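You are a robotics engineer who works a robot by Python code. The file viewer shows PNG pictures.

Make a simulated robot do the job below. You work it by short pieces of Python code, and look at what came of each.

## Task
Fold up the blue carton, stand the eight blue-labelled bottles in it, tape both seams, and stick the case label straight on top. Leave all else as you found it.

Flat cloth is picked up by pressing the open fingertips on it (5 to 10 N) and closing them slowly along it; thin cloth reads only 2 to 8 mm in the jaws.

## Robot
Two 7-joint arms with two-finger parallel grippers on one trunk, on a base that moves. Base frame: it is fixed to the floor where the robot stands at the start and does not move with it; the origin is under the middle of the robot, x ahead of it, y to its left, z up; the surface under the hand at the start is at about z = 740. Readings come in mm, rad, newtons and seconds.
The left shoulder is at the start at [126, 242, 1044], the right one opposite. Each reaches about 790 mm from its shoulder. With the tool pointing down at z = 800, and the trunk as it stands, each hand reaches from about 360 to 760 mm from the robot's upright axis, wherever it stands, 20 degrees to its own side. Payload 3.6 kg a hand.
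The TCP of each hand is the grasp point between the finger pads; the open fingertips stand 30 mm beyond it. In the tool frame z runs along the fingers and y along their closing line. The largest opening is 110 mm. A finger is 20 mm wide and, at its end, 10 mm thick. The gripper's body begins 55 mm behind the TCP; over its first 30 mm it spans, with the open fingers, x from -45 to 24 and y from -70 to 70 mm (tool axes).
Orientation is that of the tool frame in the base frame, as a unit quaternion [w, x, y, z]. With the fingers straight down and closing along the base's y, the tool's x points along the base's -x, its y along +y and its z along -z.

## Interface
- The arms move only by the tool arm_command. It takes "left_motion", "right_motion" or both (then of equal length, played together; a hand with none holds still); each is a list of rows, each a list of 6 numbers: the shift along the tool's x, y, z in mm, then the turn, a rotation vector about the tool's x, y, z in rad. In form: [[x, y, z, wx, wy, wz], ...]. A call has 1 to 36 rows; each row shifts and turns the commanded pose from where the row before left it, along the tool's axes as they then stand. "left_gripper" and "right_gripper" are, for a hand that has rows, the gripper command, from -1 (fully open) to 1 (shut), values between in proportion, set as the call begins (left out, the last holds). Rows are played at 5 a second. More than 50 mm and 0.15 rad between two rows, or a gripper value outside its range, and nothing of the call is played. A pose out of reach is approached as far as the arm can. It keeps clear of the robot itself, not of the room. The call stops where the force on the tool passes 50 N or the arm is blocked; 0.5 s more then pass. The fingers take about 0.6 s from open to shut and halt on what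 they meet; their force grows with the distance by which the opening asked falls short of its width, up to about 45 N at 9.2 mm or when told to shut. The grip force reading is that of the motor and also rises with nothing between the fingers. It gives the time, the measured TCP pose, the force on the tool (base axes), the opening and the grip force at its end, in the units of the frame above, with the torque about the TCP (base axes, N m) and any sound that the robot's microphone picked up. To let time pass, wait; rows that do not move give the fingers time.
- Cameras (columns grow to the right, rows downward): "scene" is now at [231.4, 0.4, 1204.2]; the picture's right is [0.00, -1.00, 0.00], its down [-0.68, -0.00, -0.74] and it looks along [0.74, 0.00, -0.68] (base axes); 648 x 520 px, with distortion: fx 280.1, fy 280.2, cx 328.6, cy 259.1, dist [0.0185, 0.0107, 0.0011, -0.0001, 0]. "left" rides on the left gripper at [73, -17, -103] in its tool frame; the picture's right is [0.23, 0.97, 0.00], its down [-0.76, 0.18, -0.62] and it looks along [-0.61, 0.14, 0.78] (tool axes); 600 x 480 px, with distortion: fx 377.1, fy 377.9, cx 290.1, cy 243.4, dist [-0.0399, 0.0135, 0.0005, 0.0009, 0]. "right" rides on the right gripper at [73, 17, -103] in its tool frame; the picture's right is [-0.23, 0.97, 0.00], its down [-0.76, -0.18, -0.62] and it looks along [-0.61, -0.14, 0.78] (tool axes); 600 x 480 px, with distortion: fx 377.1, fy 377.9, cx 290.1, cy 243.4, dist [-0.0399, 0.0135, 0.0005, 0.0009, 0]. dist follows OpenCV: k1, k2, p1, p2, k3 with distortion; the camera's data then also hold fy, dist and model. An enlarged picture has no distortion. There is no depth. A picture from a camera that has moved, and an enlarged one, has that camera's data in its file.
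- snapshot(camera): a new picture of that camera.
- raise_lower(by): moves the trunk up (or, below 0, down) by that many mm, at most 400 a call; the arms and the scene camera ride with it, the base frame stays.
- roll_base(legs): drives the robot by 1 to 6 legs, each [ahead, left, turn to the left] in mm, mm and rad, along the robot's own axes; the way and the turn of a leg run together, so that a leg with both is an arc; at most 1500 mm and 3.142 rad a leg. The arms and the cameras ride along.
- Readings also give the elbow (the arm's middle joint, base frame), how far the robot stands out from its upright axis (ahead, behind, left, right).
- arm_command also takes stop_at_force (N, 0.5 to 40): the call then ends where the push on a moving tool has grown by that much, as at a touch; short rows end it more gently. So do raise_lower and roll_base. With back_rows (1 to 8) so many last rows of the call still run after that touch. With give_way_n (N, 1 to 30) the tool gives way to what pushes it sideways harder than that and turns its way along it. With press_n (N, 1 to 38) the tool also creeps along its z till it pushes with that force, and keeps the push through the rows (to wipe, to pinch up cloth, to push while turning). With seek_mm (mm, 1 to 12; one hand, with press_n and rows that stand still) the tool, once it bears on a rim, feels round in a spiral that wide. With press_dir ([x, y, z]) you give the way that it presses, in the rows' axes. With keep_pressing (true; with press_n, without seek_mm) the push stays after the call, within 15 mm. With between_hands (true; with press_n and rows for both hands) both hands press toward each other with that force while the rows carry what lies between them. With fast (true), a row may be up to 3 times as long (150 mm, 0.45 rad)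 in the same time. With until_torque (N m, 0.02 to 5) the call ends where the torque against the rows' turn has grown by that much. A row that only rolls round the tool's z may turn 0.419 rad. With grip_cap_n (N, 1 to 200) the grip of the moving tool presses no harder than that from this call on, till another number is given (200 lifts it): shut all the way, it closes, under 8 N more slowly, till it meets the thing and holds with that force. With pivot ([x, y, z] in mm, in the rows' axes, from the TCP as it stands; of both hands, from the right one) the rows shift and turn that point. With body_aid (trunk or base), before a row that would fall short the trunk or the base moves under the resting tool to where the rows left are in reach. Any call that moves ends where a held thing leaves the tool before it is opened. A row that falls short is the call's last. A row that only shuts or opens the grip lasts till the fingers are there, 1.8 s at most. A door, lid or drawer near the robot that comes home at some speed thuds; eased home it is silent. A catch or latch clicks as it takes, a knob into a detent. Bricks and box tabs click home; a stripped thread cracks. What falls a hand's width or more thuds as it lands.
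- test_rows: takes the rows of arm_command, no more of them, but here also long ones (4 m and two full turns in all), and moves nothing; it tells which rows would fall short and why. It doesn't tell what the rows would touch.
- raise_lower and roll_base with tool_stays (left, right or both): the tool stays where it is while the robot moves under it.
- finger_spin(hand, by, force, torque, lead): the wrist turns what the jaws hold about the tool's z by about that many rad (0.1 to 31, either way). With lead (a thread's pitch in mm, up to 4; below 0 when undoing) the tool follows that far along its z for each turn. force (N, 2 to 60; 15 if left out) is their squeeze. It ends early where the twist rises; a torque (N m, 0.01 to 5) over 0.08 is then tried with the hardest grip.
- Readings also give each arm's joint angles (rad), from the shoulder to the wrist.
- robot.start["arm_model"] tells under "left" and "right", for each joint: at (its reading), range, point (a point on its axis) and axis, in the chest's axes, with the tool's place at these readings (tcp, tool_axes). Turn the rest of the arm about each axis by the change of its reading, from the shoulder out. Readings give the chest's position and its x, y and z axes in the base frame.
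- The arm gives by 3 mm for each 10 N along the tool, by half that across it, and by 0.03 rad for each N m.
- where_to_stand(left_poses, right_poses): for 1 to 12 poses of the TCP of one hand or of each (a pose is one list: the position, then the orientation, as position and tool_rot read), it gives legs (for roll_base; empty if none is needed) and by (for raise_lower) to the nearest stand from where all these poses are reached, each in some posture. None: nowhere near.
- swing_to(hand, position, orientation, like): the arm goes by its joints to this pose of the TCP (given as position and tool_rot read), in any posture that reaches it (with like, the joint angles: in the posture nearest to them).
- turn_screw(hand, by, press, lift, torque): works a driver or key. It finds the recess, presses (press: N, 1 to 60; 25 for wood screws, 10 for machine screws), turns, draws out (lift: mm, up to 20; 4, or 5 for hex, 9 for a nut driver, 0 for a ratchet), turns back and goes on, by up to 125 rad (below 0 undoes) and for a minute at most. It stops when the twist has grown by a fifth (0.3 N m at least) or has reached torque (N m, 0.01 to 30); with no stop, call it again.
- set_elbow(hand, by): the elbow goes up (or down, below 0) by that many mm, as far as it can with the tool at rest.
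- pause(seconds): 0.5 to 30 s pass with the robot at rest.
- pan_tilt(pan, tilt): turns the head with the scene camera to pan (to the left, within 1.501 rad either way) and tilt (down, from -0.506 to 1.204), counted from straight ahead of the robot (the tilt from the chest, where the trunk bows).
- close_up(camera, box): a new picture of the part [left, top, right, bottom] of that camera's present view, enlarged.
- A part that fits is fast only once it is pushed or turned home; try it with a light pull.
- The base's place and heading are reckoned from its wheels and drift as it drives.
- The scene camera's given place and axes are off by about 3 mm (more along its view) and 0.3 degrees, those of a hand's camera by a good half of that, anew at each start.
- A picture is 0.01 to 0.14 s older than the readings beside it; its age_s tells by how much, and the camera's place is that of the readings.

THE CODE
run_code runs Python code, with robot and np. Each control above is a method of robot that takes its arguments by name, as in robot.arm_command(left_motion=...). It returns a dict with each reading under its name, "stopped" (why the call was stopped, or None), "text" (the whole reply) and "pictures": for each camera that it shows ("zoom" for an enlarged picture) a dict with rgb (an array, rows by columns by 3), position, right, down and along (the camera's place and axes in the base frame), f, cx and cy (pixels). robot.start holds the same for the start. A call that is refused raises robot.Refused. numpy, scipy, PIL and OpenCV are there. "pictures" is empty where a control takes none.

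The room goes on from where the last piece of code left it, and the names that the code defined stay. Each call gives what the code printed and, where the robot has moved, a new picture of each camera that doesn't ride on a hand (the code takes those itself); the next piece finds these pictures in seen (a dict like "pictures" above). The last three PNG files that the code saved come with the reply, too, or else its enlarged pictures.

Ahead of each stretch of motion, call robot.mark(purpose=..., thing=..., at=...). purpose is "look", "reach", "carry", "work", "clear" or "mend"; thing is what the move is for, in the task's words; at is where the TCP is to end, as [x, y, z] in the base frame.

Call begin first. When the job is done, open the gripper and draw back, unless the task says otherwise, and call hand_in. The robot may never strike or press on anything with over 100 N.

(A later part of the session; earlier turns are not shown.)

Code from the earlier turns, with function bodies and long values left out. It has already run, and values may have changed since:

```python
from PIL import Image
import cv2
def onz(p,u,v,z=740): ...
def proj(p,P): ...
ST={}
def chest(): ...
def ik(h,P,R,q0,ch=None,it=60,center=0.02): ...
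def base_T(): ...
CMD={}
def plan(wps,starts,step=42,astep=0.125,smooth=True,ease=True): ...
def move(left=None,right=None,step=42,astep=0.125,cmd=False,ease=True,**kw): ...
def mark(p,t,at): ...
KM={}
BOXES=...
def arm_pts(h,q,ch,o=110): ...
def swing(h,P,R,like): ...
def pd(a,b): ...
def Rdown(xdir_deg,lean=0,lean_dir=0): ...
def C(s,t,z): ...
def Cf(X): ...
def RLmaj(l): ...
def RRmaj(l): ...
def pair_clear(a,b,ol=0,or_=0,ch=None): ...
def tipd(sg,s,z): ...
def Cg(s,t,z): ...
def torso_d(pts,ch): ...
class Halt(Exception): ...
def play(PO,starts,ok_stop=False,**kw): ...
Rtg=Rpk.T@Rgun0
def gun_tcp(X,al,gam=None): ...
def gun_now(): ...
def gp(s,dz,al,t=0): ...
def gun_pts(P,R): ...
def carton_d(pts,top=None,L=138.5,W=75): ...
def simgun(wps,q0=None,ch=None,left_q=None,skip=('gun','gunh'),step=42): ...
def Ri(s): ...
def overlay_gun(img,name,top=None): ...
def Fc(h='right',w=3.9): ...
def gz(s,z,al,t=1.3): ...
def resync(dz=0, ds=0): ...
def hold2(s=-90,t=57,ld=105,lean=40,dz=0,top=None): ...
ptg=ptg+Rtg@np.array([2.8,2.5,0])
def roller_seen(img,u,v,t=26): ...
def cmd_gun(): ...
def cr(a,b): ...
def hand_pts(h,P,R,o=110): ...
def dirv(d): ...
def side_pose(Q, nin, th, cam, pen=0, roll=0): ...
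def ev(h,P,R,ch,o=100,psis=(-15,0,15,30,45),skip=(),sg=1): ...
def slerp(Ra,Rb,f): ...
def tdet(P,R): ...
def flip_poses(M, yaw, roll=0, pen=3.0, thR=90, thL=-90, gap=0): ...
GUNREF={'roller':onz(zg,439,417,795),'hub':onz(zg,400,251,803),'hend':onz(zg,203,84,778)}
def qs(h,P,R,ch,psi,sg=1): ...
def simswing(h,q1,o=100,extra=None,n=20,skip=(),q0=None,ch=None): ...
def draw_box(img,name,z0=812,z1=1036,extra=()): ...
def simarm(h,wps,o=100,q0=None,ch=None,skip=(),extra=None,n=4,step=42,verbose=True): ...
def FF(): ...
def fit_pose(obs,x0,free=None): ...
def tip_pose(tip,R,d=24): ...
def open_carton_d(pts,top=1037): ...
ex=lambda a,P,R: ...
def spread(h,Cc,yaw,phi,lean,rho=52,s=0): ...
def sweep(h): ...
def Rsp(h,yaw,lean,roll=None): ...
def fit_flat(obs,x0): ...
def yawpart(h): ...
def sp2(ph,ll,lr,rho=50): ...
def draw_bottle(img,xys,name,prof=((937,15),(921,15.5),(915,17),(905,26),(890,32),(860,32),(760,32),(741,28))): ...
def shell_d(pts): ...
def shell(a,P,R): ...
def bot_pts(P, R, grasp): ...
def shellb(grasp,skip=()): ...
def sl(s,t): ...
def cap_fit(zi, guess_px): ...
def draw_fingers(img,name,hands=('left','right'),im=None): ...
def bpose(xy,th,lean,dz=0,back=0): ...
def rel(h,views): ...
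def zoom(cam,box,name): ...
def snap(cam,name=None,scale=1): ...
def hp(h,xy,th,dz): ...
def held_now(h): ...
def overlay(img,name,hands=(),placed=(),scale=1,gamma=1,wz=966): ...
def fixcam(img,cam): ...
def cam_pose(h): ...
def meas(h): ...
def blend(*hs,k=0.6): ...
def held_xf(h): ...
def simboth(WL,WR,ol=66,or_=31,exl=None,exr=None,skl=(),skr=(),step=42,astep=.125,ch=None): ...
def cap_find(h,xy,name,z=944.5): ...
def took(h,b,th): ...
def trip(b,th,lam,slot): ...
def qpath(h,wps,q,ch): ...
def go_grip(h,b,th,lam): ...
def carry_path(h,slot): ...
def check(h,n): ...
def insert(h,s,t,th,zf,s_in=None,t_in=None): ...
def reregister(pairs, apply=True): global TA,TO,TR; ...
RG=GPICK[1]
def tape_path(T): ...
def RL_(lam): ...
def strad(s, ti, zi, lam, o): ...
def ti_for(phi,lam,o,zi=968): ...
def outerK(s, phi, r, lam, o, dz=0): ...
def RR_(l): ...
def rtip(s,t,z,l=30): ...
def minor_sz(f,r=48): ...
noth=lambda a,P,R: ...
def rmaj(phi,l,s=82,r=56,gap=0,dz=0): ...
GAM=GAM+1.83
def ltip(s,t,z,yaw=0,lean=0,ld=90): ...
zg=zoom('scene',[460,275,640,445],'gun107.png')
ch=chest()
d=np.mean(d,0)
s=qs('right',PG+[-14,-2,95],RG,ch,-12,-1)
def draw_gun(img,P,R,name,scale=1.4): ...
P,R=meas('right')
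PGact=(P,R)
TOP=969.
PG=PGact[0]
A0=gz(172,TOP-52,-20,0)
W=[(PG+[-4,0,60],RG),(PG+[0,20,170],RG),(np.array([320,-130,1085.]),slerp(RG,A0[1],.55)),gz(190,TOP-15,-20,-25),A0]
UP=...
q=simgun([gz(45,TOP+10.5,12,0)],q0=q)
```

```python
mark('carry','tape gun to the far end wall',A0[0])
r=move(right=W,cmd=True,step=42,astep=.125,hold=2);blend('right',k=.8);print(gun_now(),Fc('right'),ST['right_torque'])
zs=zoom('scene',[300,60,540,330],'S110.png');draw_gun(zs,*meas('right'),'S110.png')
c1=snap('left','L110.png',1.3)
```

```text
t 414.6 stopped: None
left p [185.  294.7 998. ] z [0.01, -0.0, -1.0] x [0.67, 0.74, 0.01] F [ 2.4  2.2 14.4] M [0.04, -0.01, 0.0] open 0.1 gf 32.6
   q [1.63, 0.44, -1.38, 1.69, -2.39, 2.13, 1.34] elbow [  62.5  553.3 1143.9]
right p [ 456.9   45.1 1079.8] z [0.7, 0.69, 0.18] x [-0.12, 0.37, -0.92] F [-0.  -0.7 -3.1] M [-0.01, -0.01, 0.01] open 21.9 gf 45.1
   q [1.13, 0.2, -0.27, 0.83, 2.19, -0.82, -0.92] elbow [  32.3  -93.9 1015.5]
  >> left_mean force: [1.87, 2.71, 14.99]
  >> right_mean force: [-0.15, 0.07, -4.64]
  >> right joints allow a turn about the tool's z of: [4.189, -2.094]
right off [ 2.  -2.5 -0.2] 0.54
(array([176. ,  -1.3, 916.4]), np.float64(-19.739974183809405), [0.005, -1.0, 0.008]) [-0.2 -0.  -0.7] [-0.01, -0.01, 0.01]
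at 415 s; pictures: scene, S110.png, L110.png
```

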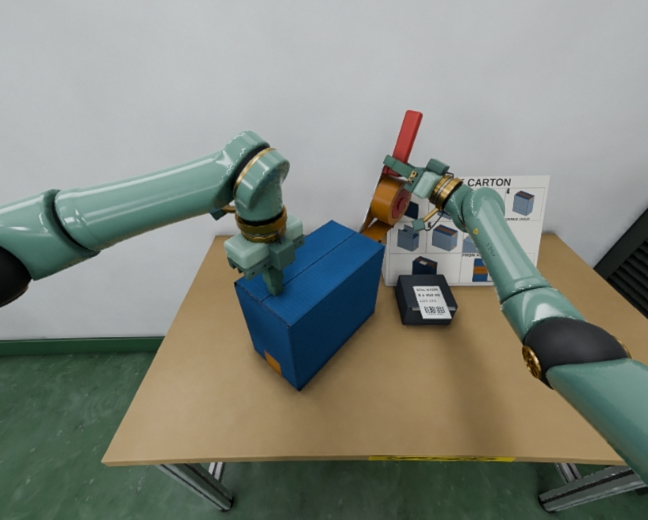

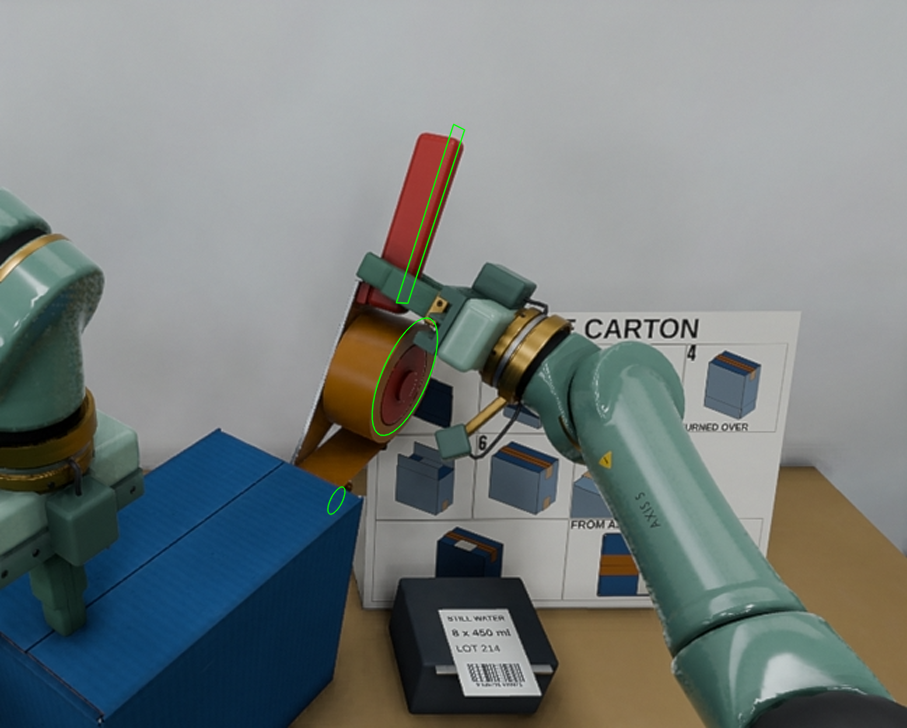

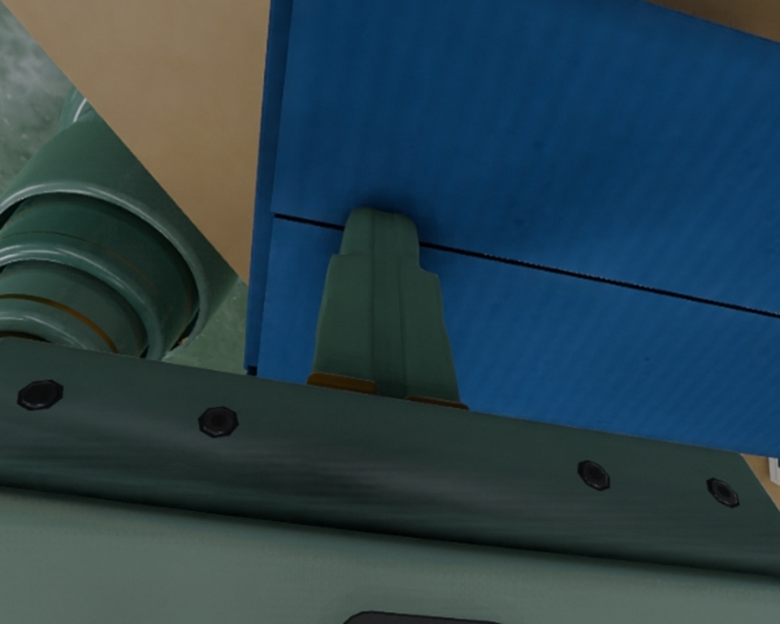

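```python
mark('work','tape on the top seam',gz(-147,TOP-55,56,0)[0])
r=move(right=[gz(156,TOP-53,-20,0),gz(148,TOP-53,-20,0)],cmd=True,step=8,hold=2);print(gun_now(),Fc('right'),Fc('left'),ST['right_torque'])
```

```text
t 416.1 stopped: None
left p [185.  294.6 997.9] z [0.01, -0.0, -1.0] x [0.67, 0.74, 0.01] F [ 1.1  2.8 14.4] M [0.1, -0.03, 0.0] open 0.1 gf 32.8
   q [1.64, 0.45, -1.38, 1.69, -2.39, 2.14, 1.34] elbow [  62.5  553.3 1143.9]
right p [ 434.9   63.6 1078.5] z [0.7, 0.69, 0.2] x [-0.09, 0.36, -0.93] F [ 5.6 -4.4 -2.6] M [-0.79, -0.91, 0.09] open 21.9 gf 44.5
   q [1.03, 0.23, -0.33, 1.03, 2.14, -0.7, -0.89] elbow [  17.  -101.3  992.8]
  >> left_mean force: [0.28, 4.2, 15.24]
  >> right_mean force: [6.58, -3.93, -3.47]
  >> right joints allow a turn about the tool's z of: [4.189, -2.269]
  >> heard: rip
(array([152.9,   0.2, 912.1]), np.float64(-17.781296497029224), [-0.001, -1.0, -0.003]) [7.7 0.3 0.4] [-2.   3.7 15.2] [-0.64, -1.02, 0.09]
at 416 s; pictures: scene
```

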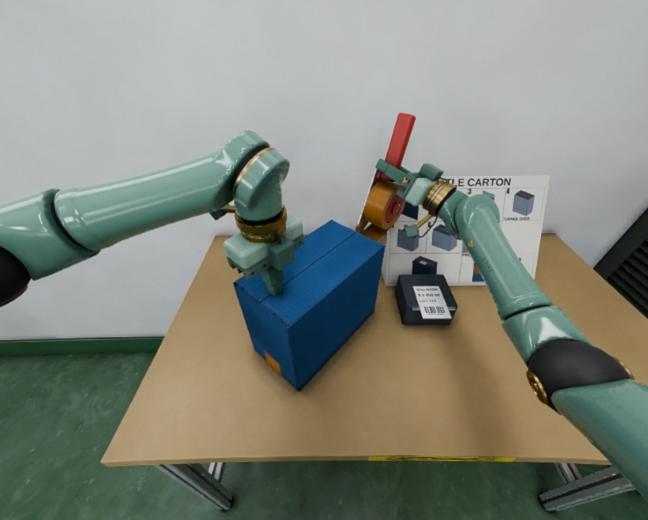

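```python
UP=[gz(150.5,TOP-42,-20,0),gz(150.5,TOP-5,-18,0),gz(148.5,TOP+2.5,-12,0),gz(142,TOP+10,-3,0),gz(134,TOP+11,4,0),gz(112,TOP+11,10,0)]
r=move(right=UP,cmd=True,step=9,astep=.06,hold=2);print(gun_now(),Fc('right'),Fc('left'),ST['right_torque'])
zs=zoom('scene',[290,170,420,274],'S111.png');c1=snap('left','L111.png',1.3)
```

```text
t 421.0 stopped: None
left p [184.8 294.6 997.9] z [0.01, -0.0, -1.0] x [0.67, 0.75, 0.01] F [ 3.6  2.1 13.9] M [0.06, -0.08, 0.01] open 0.1 gf 32.2
   q [1.63, 0.45, -1.38, 1.69, -2.39, 2.13, 1.34] elbow [  61.4  555.4 1144.7]
right p [ 337.   151.  1169.9] z [0.63, 0.75, 0.21] x [0.26, 0.05, -0.96] F [ 0.6 -1.2  2.8] M [-0.02, 0.06, 0.0] open 21.9 gf 44.9
   q [1.06, 0.41, -0.65, 1.62, 1.44, -0.4, -0.47] elbow [   9.2 -146.4 1003.9]
  >> left_mean force: [3.39, 1.96, 14.11]
  >> right_mean force: [0.98, -0.46, 2.54]
  >> right joints allow a turn about the tool's z of: [3.491, -6.283]
  >> heard: rip, rip, rip
(array([109. ,   0.9, 981.9]), np.float64(9.90577053304056), [-0.002, -1.0, -0.006]) [1.1 0.1 6.4] [ 1.8  3.5 14.1] [-0.03, 0.06, 0.0]
at 421 s; pictures: scene, S111.png, L111.png
```

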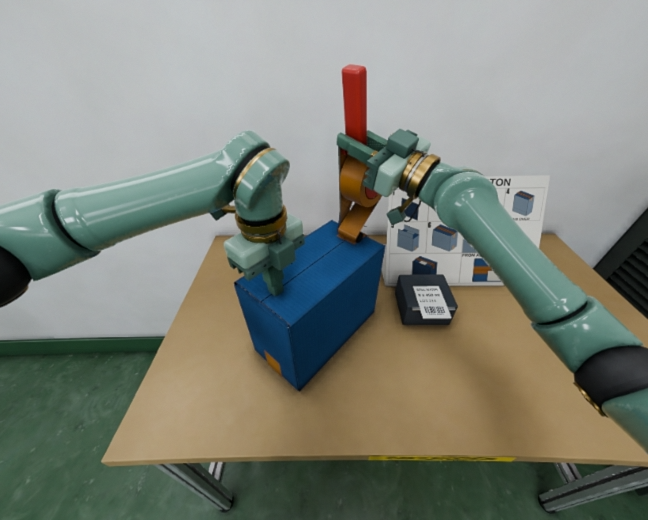

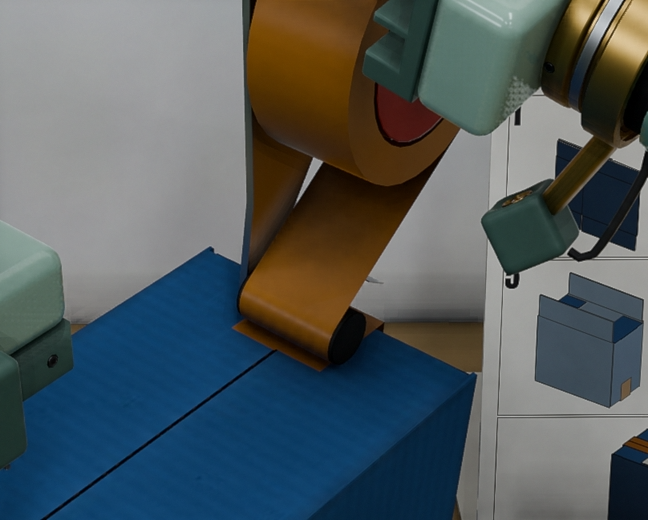

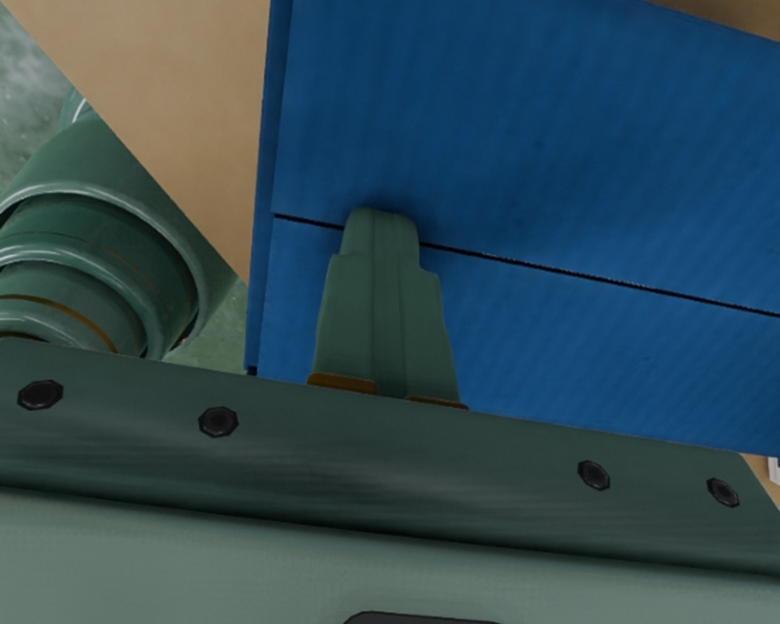

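```python
W=[gz(80,TOP+10.3,11,0),gz(42,TOP+10.3,12,0)]
simgun(W)
r=move(right=W,cmd=True,step=13,hold=1);print(gun_now(),Fc('right'),Fc('left'),ST['right_torque'])
zs=zoom('scene',[260,170,420,298],'S112.png')
P,R=CMD['left']
XL_=[(P+[0,0,14],R),ltip(-125,70,1020,90,14,110),ltip(-125,170,1050,90,28,100),ltip(-110,200,1050,90,32,95)]
W=[gz(34,TOP+10.3,12,0),gz(12,TOP+10.3,15,0),gz(-25,TOP+10,24,0),gz(-60,TOP+9.5,33,0)]
ch=chest();PO=plan({'left':XL_,'right':W},CMD,30,.1);ql=np.array(ST['left_joint angles']);qr=np.array(ST['right_joint angles']);o=[]
for a,b in zip(PO['left'],PO['right']):
    ql=ik('left',*a,ql,ch,it=14)[0];qr=ik('right',*b,qr,ch,it=14)[0];o.append(round(pd(arm_pts('left',ql,ch,0),np.vstack([gun_pts(*b),arm_pts('right',qr,ch,22)]))))
print(o,ql.round(1),qr.round(1))
W2=[gz(-115,TOP+8.5,47,0),gz(-148,TOP+7,51,0),gz(-149,TOP-55,56,0),gz(-175,TOP-30,35,0),gz(-190,TOP+60,15,0)]
simgun(W2,q0=qr,left_q=ql)
```

```text
rows 3 ikerr 0 q [0.93, 0.3, -0.61, 1.84, 0.98, -0.54, -0.1] [('carton_g', -2), ('left', 52), ('carton_a', 71), ('table', 164), ('card', 195), ('disp', 208)]
t 422.7 stopped: None
left p [184.8 294.6 997.9] z [0.01, -0.0, -1.0] x [0.67, 0.75, 0.01] F [ 2.8  1.9 14. ] M [0.05, -0.04, -0.01] open 0.1 gf 32.5
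   q [1.63, 0.44, -1.38, 1.69, -2.39, 2.13, 1.34] elbow [  61.4  555.4 1144.7]
right p [ 279.6  203.4 1170.1] z [0.62, 0.76, 0.21] x [0.29, 0.02, -0.96] F [ 1.5 -0.3  4.2] M [-0.15, -0.01, 0.01] open 21.9 gf 44.5
   q [0.91, 0.26, -0.57, 1.84, 0.99, -0.57, -0.14] elbow [  -9.6 -100.3  961.5]
  >> right joints allow a turn about the tool's z of: [2.793, -6.109]
  >> heard: rip
(array([ 38.6,   2.3, 982.3]), np.float64(12.109355115336257), [-0.001, -1.0, -0.008]) [1.3 0.7 8.1] [ 0.9  3.3 14. ] [-0.15, -0.03, 0.01]
[41, 46, 60, 79, 84, 94, 115, 142, 152, 71, 53] [ 1.9  0.2 -2.1  0.1 -1.7  2.6 -0.2] [ 0.8  0.1 -0.8  2.1  0.4 -0.8  0. ]
rows 12 ikerr 0 q [0.94, -0.12, -0.97, 2.16, 0.24, -1.15, 0.65] [('left', -44), ('carton_g', -4), ('torso', 38), ('carton_a', 48), ('table', 114), ('label', 234)]
at 423 s; pictures: scene, S112.png
```

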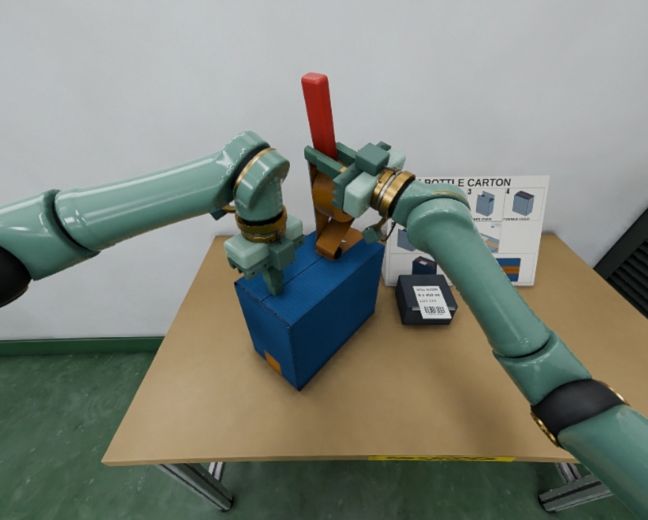

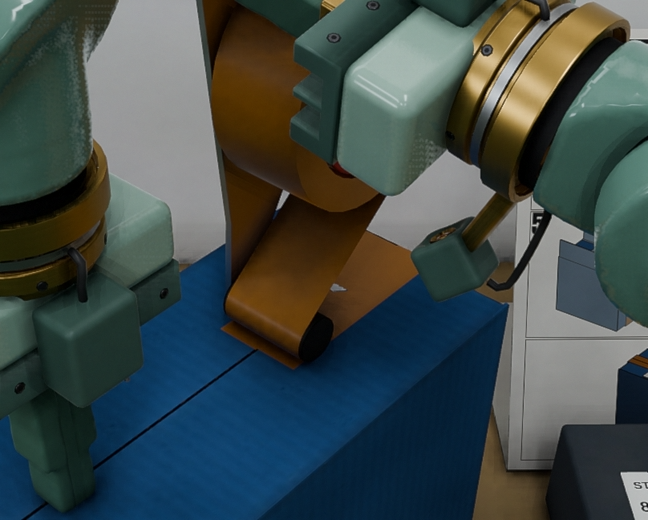

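```python
print(BOXES); print(chest()); print(base_T())
print(ST['text'])
sc=snap('scene','s.png',2)
```

```text
{'disp': (array([ 274, -104,  740]), array([392,  16, 811])), 'label': (array([247, -78, 806]), array([346, -11, 812])), 'gun': (array([  35, -345,  740]), array([ 260, -235,  805])), 'gunh': (array([ 220, -275,  740]), array([ 360, -215,  785]))}
(array([-251.8,  205.2, 1172. ]), array([[ 1. ,  0. ,  0.2],
       [-0. ,  1. , -0. ],
       [-0.2,  0. ,  1. ]]))
(np.float64(-309.02214707572915), np.float64(204.90350729750566), np.float64(-0.003341153145044462))
clock: 422.7
left_position: [541.7, 361.7, 997.9]
left_tool_rot: [0.003, 0.878, 0.478, 0.005]
left_force: [2.5, 2.3, 14.0]
left_torque: [0.06, -0.03, -0.01]
left_opening: 0.1
left_finger_force: 32.5
left_joint angles: [1.634, 0.445, -1.381, 1.691, -2.388, 2.133, 1.339]
left_elbow: [379.6, 600.4, 1144.7]
right_position: [649.4, 286.1, 1170.1]
right_tool_rot: [0.712, -0.368, 0.51, 0.312]
right_force: [1.5, -0.1, 4.2]
right_torque: [-0.15, -0.03, 0.01]
right_opening: 21.9
right_finger_force: 44.5
right_joint angles: [0.911, 0.257, -0.571, 1.841, 0.991, -0.572, -0.136]
right_elbow: [410.3, -58.4, 961.5]
right joints allow a turn about the tool's z of: [2.793, -6.109]
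trunk travel left (down, up): [-285.0, 478.0]
robot x, y, heading: [67.5, 197.1, 0.151]
stands out: [628.0, 321.0, 416.0, 373.0]
chest position: [124.0, 206.2, 1172.0]
chest axes: [[0.9757, 0.1483, -0.1611], [-0.1502, 0.9887, 0.0], [0.1592, 0.0242, 0.9869]]
head pan, tilt: [0.0, 0.721]
heard: rip
at 423 s; pictures: s.png
```

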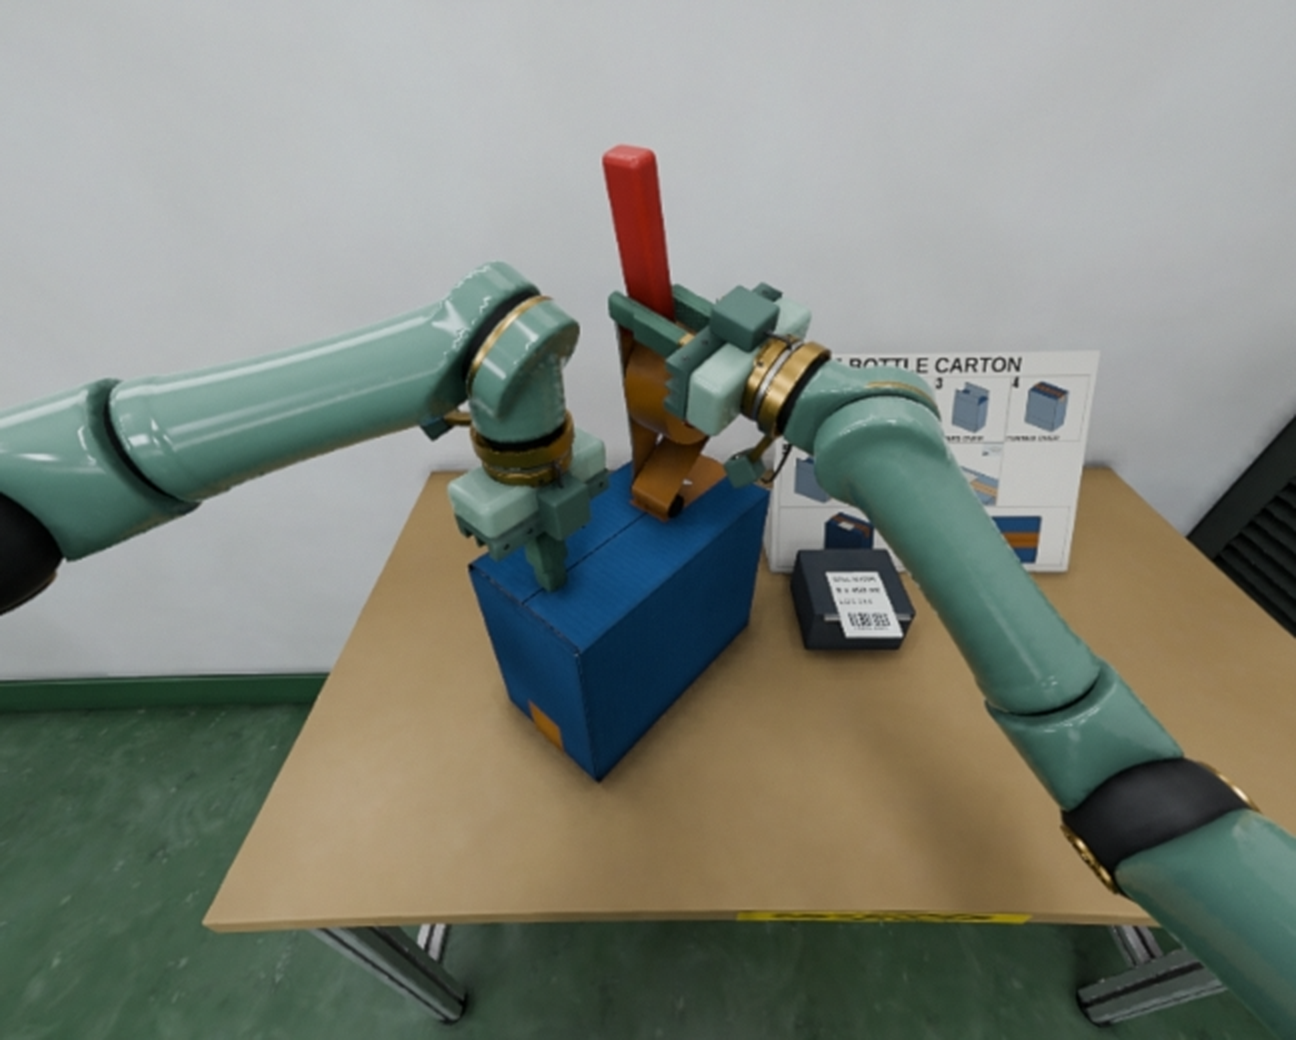

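```python
ch=chest()
WG=[gz(-50,TOP+9.7,28,-1),gz(-138,TOP+9,48,-1),gz(-142,TOP+8,49,-1),gz(-147,TOP+4,51,-1),gz(-150,TOP-2,53,-1),gz(-151,TOP-10,54,-1),gz(-146.5,TOP-55,55,-1),gz(-165,TOP-55,38,-1),gz(-185,TOP-40,40,-1),gz(-196,TOP-18,32,-1),gz(-190,TOP+57,15,-15)]
q=np.array(ST['right_joint angles']);PO=plan({'right':WG},{'right':CMD['right']},30,0.1)['right'];SW=[]
for P,R in PO:
    q,e,er,el=ik('right',P,R,q,ch,it=14);SW.append(np.vstack([gun_pts(P,R),arm_pts('right',q,ch,22)]))
print(len(PO),q.round(2),e)
SWA=np.vstack(SW);print(SWA.shape, SWA[:,1].max(), SWA[np.argmax(SWA[:,1])].round(), SWA[np.argmin(SWA[:,0]-SWA[:,1])].round())
q0=np.array(ST['left_joint angles']);res=[]
R0=CMD['left'][1]
import itertools,time
t0=time.time()
for u,v,z,ln,ld in itertools.product([60,130,200],[540,620,700],[1000,1100],[0,25],[-90,0,90,180]):
    if ln==0 and ld!=0: continue
    R=Rdown(GAM+90,ln,ld)
    Q,e=qpath('left',[(CMD['left'][0]+[0,15,45],R0),(np.array([u,v,z],float),R)],q0,ch)
    if e>6: continue
    a=arm_pts('left',Q[-1],ch,0);d=pd(a,SWA[::2]);mg=np.minimum(Q-KM['left']['rg'][:,0],KM['left']['rg'][:,1]-Q).min()
    res.append((round(d),u,v,z,ln,ld,round(mg,2),Q[-1].round(1).tolist()))
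res.sort(key=lambda x:-x[0])
for r in res[:25]: print(r)
print(time.time()-t0)
```

```text
23 [ 0.9 -0.1 -1.   2.2  0.2 -1.2  0.7] 3.7382922181353437e-13
(2093, 4) 473.81660689769166 [ -14.  474. 1149.   18.] [ -14.  474. 1149.   18.]
(161, 60, 700, 1100, 25, 180, np.float64(0.29), [1.8, 1.8, -1.3, 2.1, -2.1, 1.8, 0.6])
(157, 60, 700, 1000, 25, 180, np.float64(0.24), [1.6, 1.9, -1.5, 2.2, -2.1, 1.3, 0.8])
(151, 130, 700, 1000, 25, 180, np.float64(0.41), [1.7, 1.7, -1.5, 2.0, -2.1, 1.4, 0.8])
(150, 60, 700, 1000, 25, 90, np.float64(0.5), [1.6, 1.7, -1.4, 1.7, -1.7, 1.9, 0.3])
(149, 60, 700, 1000, 0, 0, np.float64(0.44), [1.8, 1.6, -1.5, 1.9, -2.2, 2.0, 0.5])
(148, 130, 700, 1100, 25, 180, np.float64(0.45), [1.9, 1.6, -1.4, 1.9, -2.2, 1.8, 0.6])
(147, 60, 700, 1100, 25, 90, np.float64(0.5), [1.9, 1.6, -1.4, 1.6, -2.0, 2.4, 0.1])
(146, 60, 700, 1100, 0, 0, np.float64(0.33), [2.1, 1.6, -1.6, 1.9, -2.5, 2.5, 0.2])
(139, 60, 700, 1100, 25, 0, np.float64(0.05), [2.7, 1.2, -2.5, 1.6, -2.4, 2.7, -0.1])
(138, 200, 700, 1000, 25, 180, np.float64(0.58), [1.7, 1.5, -1.6, 1.7, -2.1, 1.4, 0.8])
(137, 200, 700, 1100, 25, 180, np.float64(0.61), [2.0, 1.4, -1.6, 1.7, -2.1, 1.7, 0.6])
(136, 130, 620, 1000, 25, 90, np.float64(0.61), [1.7, 1.4, -1.5, 1.7, -1.7, 1.8, 0.6])
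(136, 130, 700, 1000, 0, 0, np.float64(0.61), [1.9, 1.4, -1.7, 1.7, -2.2, 2.0, 0.5])
(136, 130, 700, 1000, 25, 90, np.float64(0.63), [1.7, 1.4, -1.5, 1.4, -1.8, 1.9, 0.2])
(136, 130, 700, 1100, 0, 0, np.float64(0.55), [2.3, 1.4, -1.8, 1.6, -2.3, 2.3, 0.3])
(136, 130, 700, 1100, 25, 90, np.float64(0.57), [2.1, 1.4, -1.6, 1.4, -2.0, 2.3, 0.1])
(135, 60, 700, 1000, 25, 0, np.float64(0.39), [2.1, 1.4, -2.1, 1.7, -2.3, 2.5, 0.2])
(135, 130, 620, 1100, 25, 90, np.float64(0.64), [2.0, 1.4, -1.5, 1.6, -1.8, 2.1, 0.5])
(135, 130, 700, 1100, 25, -90, np.float64(0.27), [2.5, 1.3, -2.2, 1.8, -2.6, 2.4, 0.4])
(133, 130, 620, 1100, 0, 0, np.float64(0.62), [2.3, 1.3, -1.8, 1.8, -2.2, 2.2, 0.6])
(133, 200, 620, 1100, 25, 180, np.float64(0.58), [2.1, 1.3, -1.6, 1.9, -2.2, 1.7, 0.9])
(131, 130, 620, 1000, 0, 0, np.float64(0.57), [1.9, 1.3, -1.7, 1.9, -2.1, 1.9, 0.8])
(130, 130, 700, 1000, 25, -90, np.float64(0.28), [2.1, 1.3, -2.0, 1.9, -2.6, 2.1, 0.7])
(128, 60, 620, 1000, 25, 90, np.float64(0.44), [1.6, 1.6, -1.5, 1.9, -1.7, 1.7, 0.6])
(127, 60, 620, 1100, 25, 90, np.float64(0.48), [1.9, 1.6, -1.4, 1.9, -1.8, 2.1, 0.5])
14.988324403762817
at 423 s; pictures: none, as the robot has not moved
```

```python
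for (u,v,z,yaw) in [(200,540,1020,90),(170,560,1020,90),(200,580,1020,90),(170,560,1020,110),(150,600,1000,110),(200,500,1020,90)]:
    R=Rdown(GAM+yaw);P=np.array([u,v,z],float)
    Q,e=qpath('left',[(CMD['left'][0]+[0,10,35],R0),(P,R)],q0,ch)
    d=pd(arm_pts('left',Q[-1],ch,0),SWA[::2])
    alt=[]
    for ps in(-40,-20,0,20,40):
        s=qs('left',P,R,ch,ps,1)
        if s: alt.append((ps,round(pd(arm_pts('left',s[1],ch,0),SWA[::2])),round(s[2],2)))
    print((u,v,z,yaw),Cf(P).round(),round(d),round(e,1),Q[-1].round(1).tolist(),alt)
# present psi
for ps in(-40,-30,-20,-10,0,10,20):
    s=qs('left',*CMD['left'],ch,ps,1)
    if s: print(ps,s[1].round(2))
```

```text
(200, 540, 1020, 90) [-252.  193. 1020.] 99 0.0 [2.0, 1.0, -1.8, 1.7, -2.0, 1.9, 0.9] [(-20, 78, np.float64(0.16)), (0, 94, np.float64(0.68)), (20, 99, np.float64(0.39))]
(170, 560, 1020, 90) [-287.  188. 1020.] 111 0.0 [2.0, 1.1, -1.8, 1.8, -2.1, 1.9, 0.9] [(-20, 95, np.float64(0.15)), (0, 108, np.float64(0.68)), (20, 112, np.float64(0.29))]
(200, 580, 1020, 90) [-278.  223. 1020.] 105 0.0 [2.0, 1.1, -1.8, 1.6, -2.0, 1.9, 0.8] [(-20, 89, np.float64(0.15)), (0, 101, np.float64(0.66)), (20, 106, np.float64(0.35))]
(170, 560, 1020, 110) [-287.  188. 1020.] 111 0.0 [2.0, 1.1, -1.8, 1.8, -2.1, 1.9, 1.2] [(-20, 95, np.float64(0.15)), (0, 108, np.float64(0.68)), (20, 111, np.float64(0.29))]
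(150, 600, 1000, 110) [-329.  205. 1000.] 123 0.0 [1.9, 1.3, -1.8, 1.8, -2.1, 1.9, 1.2] [(-20, 110, np.float64(0.17)), (0, 121, np.float64(0.67)), (20, 126, np.float64(0.14))]
(200, 500, 1020, 90) [-225.  163. 1020.] 87 0.0 [2.0, 0.9, -1.8, 1.7, -2.0, 1.9, 1.0] [(-20, 64, np.float64(0.18)), (0, 84, np.float64(0.69)), (20, 88, np.float64(0.44)), (40, 83, np.float64(0.02))]
-20 [ 1.5  0.4 -1.2  1.7 -2.6  2.4  1.2]
-10 [ 1.6  0.4 -1.4  1.7 -2.4  2.1  1.3]
0 [ 1.8  0.5 -1.6  1.7 -2.2  1.9  1.4]
10 [ 1.9  0.4 -1.8  1.7 -2.   1.7  1.5]
20 [ 2.   0.4 -1.9  1.7 -1.8  1.6  1.6]
at 423 s; pictures: none, as the robot has not moved
```

```python
PK=(np.array([215,520,1020.]),Rdown(GAM+90))
WL=[ltip(-101,3,1000,90),PK]
simarm('left',WL,0,extra=lambda a,P,R:{'gun':pd(a,SW[0])},skip=())
mark('clear','carton flaps',PK[0])
r=move(left=WL,cmd=True)
print(gun_now(),Fc())
sc=snap('scene','s.png',2);lc=snap('left','l.png',2)
```

```text
left rows 8 ikerr 0 mg 0.65 q [2.0, 0.9, -1.8, 1.6, -2.0, 1.9, 0.9] [('gun', 30), ('table', 248), ('torso', 252), ('disp', 335)]
t 424.9 stopped: None
left p [ 214.2  521.5 1019.6] z [0.0, -0.0, -1.0] x [0.67, 0.74, -0.0] F [-0.6 -0.  -0.8] M [0.02, 0.03, 0.01] open 0.1 gf 32.7
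   q [1.73, 0.95, -1.44, 1.63, -2.28, 2.09, 0.82] elbow [ -27.9  681.7 1169.1]
right p [ 279.7  203.5 1170.1] z [0.62, 0.76, 0.21] x [0.29, 0.03, -0.96] F [ 0.9 -0.8  4.6] M [-0.12, 0.02, -0.02] open 21.9 gf 44.9
   q [0.91, 0.26, -0.57, 1.84, 0.99, -0.57, -0.13] elbow [ -10.7 -100.6  963.1]
  >> left joints allow a turn about the tool's z of: [4.014, -2.443]
(array([ 38. ,   2.4, 982.2]), np.float64(11.947301066663368), [0.002, -1.0, -0.008]) [ 1.2 -0.   8.5]
at 425 s; pictures: scene, s.png, l.png
```

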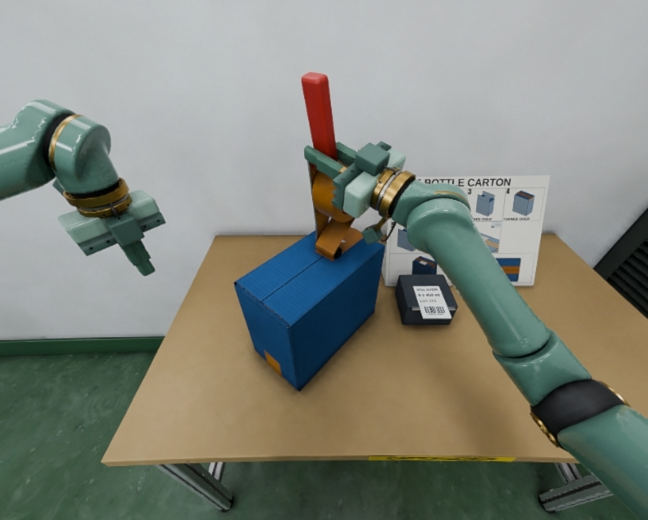

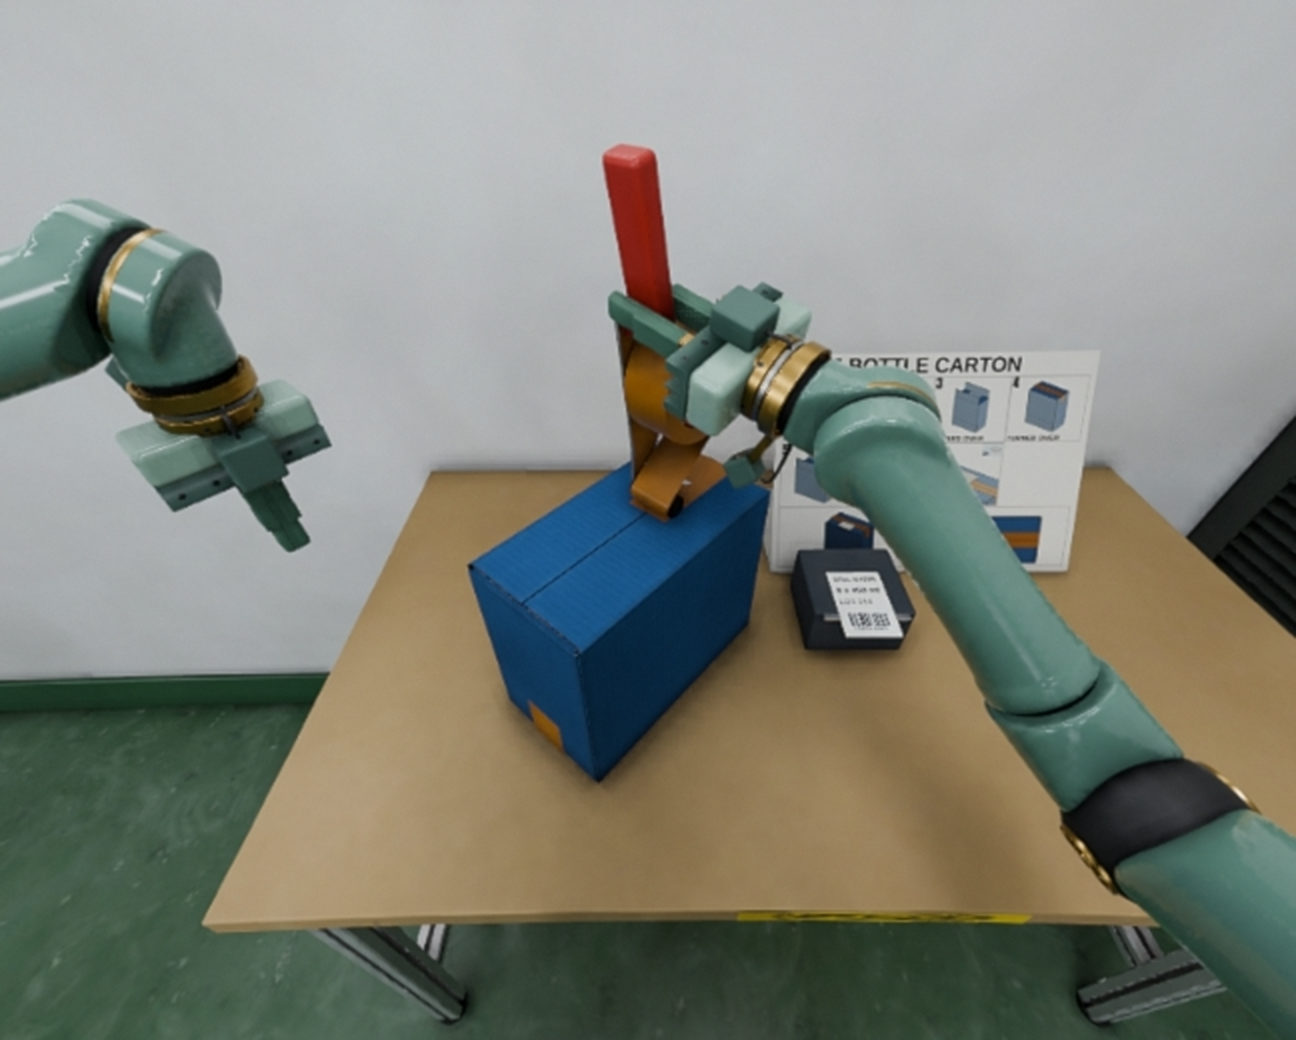

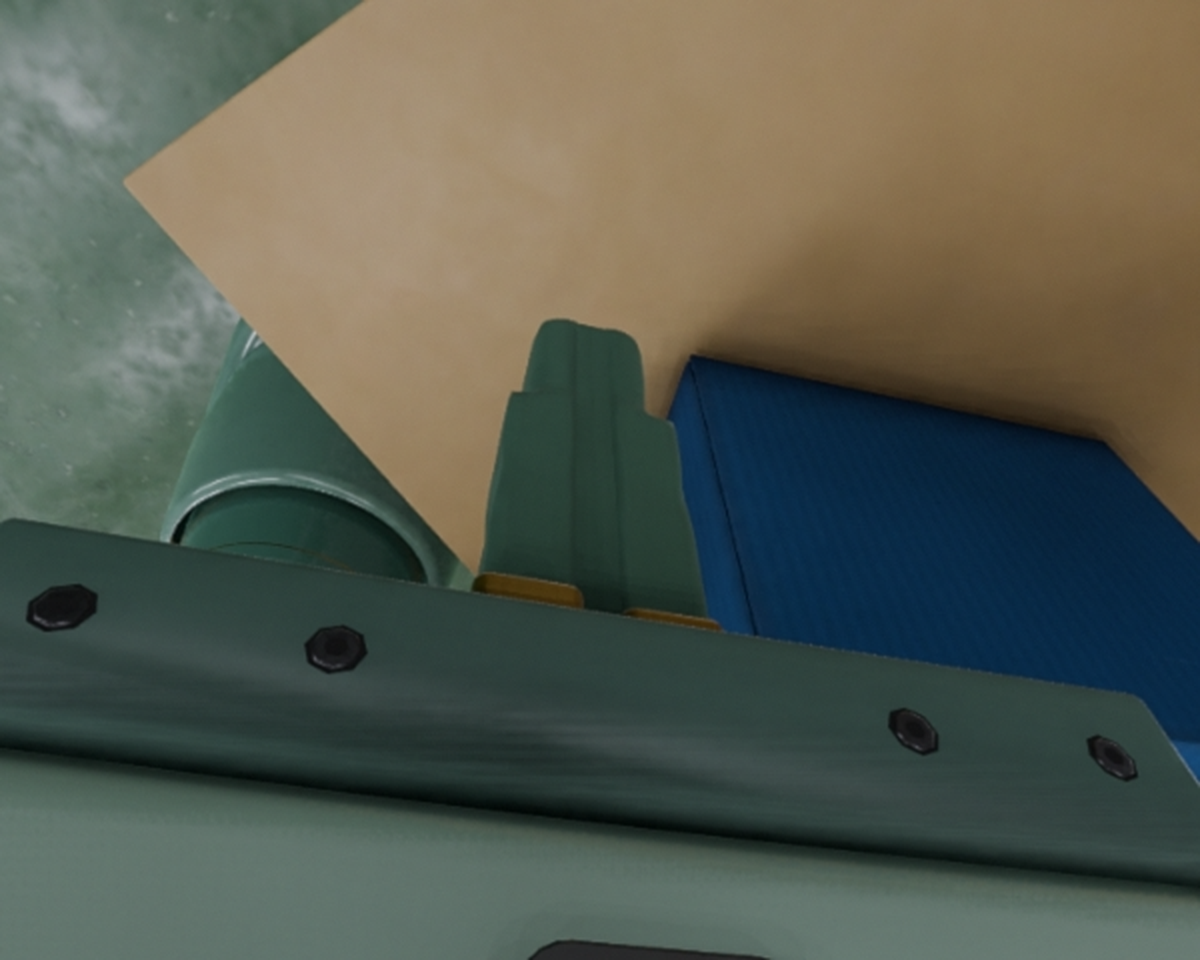

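```python
z=zoom('scene',[215,215,395,400],'z.png')
import inspect
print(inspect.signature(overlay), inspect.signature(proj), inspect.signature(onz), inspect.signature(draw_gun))
from PIL import Image, ImageDraw
im=Image.fromarray(z['rgb']);print(im.size)
k=2;im=im.resize((im.width*k,im.height*k),Image.LANCZOS);d=ImageDraw.Draw(im)
for X in [C(-138.5,75.5,TOP),C(-138.5,-75.5,TOP),C(138.5,-75.5,TOP),C(-138.5,0,TOP),C(-70,0,TOP),C(0,0,TOP),C(-138.5,75.5,740),C(-138.5,-75.5,740),C(138.5,-75.5,740),C(-138.5,0,740)]:
    p=np.array(proj(z,X)).ravel()*k+0.5*(k-1);d.ellipse([p[0]-3,p[1]-3,p[0]+3,p[1]+3],outline=(255,0,0))
im.save('z.png')
```

```text
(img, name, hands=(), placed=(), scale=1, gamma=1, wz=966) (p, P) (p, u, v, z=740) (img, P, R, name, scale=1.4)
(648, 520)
at 425 s; pictures: z.png
```

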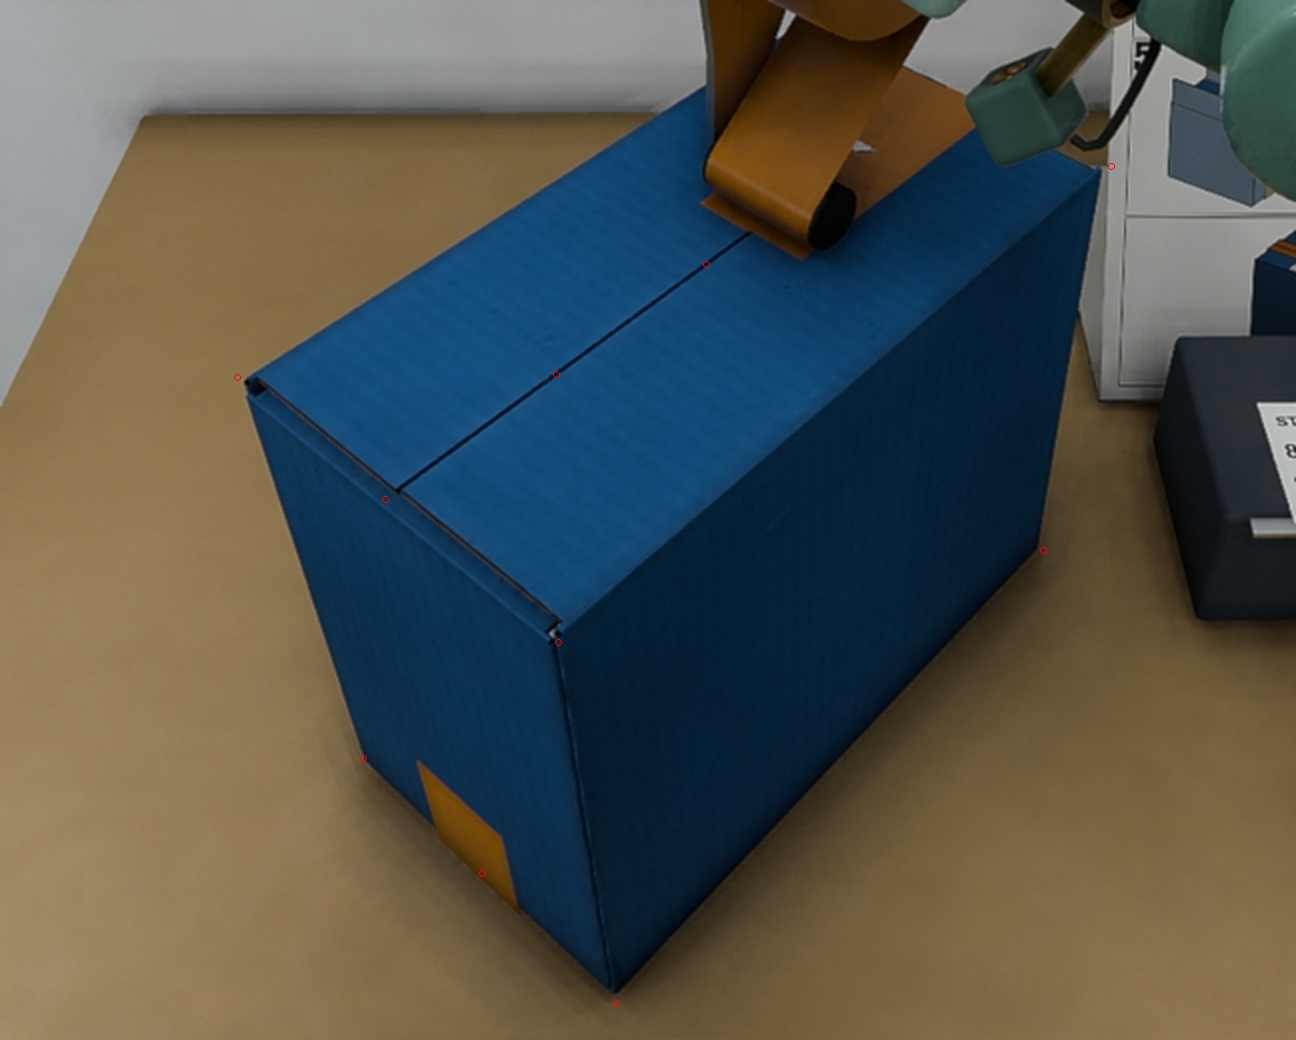

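```python
f=lambda x,y,zz:Cf(onz(z,(x-.5)/2,(y-.5)/2,zz)).round(1)
print(f(703,203,TOP),f(805,259,TOP),f(750,232,TOP),f(398,490,TOP),f(247,397,TOP-4),f(552,641,TOP-4),f(366,759,740),f(616,992,740))
simgun(WG,left_q=ST['left_joint angles'])
mark('work','top seam',gz(-120,TOP+9.3,46,-1.5)[0])
r=move(right=[gz(-40,TOP+10,28,-1.5)],cmd=True,step=22,astep=0.07)
print(gun_now(),Fc())
```

```text
[ 23.1  23.7 969. ] [ 24.6 -23.7 969. ] [ 22.5   0.2 969. ] [-133.8    0.   969. ] [-140.    69.8  965. ] [-137.8  -71.5  965. ] [-137.9   74.5  740. ] [-135.7  -72.4  740. ]
rows 17 ikerr 0 q [0.9, -0.11, -0.96, 2.22, 0.25, -1.18, 0.63] [('carton_g', -5), ('torso', 32), ('carton_a', 44), ('left', 76), ('table', 113), ('label', 233)]
t 426.8 stopped: None
left p [ 214.2  521.2 1019.4] z [0.0, -0.0, -1.0] x [0.67, 0.74, -0.0] F [0.5 0.1 0.2] M [-0.01, -0.02, -0.02] open 0.1 gf 32.9
   q [1.73, 0.94, -1.44, 1.63, -2.28, 2.09, 0.82] elbow [ -27.9  681.7 1169.1]
right p [ 176.9  289.3 1160.1] z [0.58, 0.79, 0.19] x [0.48, -0.16, -0.86] F [ 0.9 -0.5  3.8] M [-0.34, -0.21, 0.01] open 21.9 gf 45.0
   q [0.76, 0.06, -0.7, 2.1, 0.6, -0.81, -0.11] elbow [-40.3 -38.7 922. ]
  >> right joints allow a turn about the tool's z of: [0.873, -5.934]
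  >> heard: rip
(array([-42.3,  -2.9, 981.9]), np.float64(28.549908720472533), [-0.004, -1.0, -0.004]) [1.  0.3 7.7]
at 427 s; pictures: scene
```

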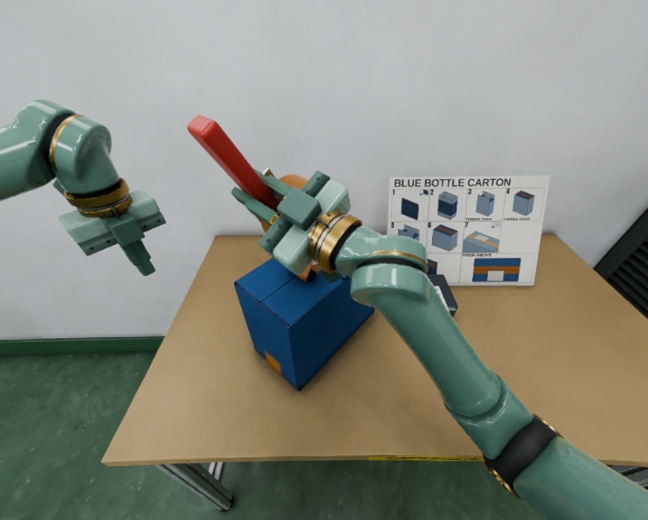

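```python
r=move(right=[gz(-128,TOP+9,48,-0.3)],cmd=True,step=22,astep=0.07)
print(gun_now(),Fc())
rc=snap('right','r.png',2);sc=snap('scene','s.png',2)
```

```text
t 428.9 stopped: None
left p [ 214.3  521.2 1019.3] z [0.0, -0.0, -1.0] x [0.67, 0.74, -0.0] F [-0.7  0.6  0.2] M [-0.02, -0.02, 0.01] open 0.1 gf 32.7
   q [1.73, 0.94, -1.44, 1.63, -2.28, 2.09, 0.82] elbow [ -24.4  682.  1174. ]
right p [  71.4  390.5 1127.7] z [0.53, 0.84, 0.14] x [0.69, -0.33, -0.64] F [ 0.6 -0.4  2.5] M [-0.45, -0.47, 0.04] open 21.9 gf 45.0
   q [0.62, -0.14, -1.02, 2.12, 0.2, -0.9, -0.28] elbow [-86.9  30.8 906.8]
  >> right joints allow a turn about the tool's z of: [0.175, -5.585]
  >> heard: rip, rip
(array([-129.8,    3.4,  981.9]), np.float64(49.07854466585827), [0.006, -1.0, -0.004]) [0.8 0.1 6.4]
at 429 s; pictures: scene, r.png, s.png
```

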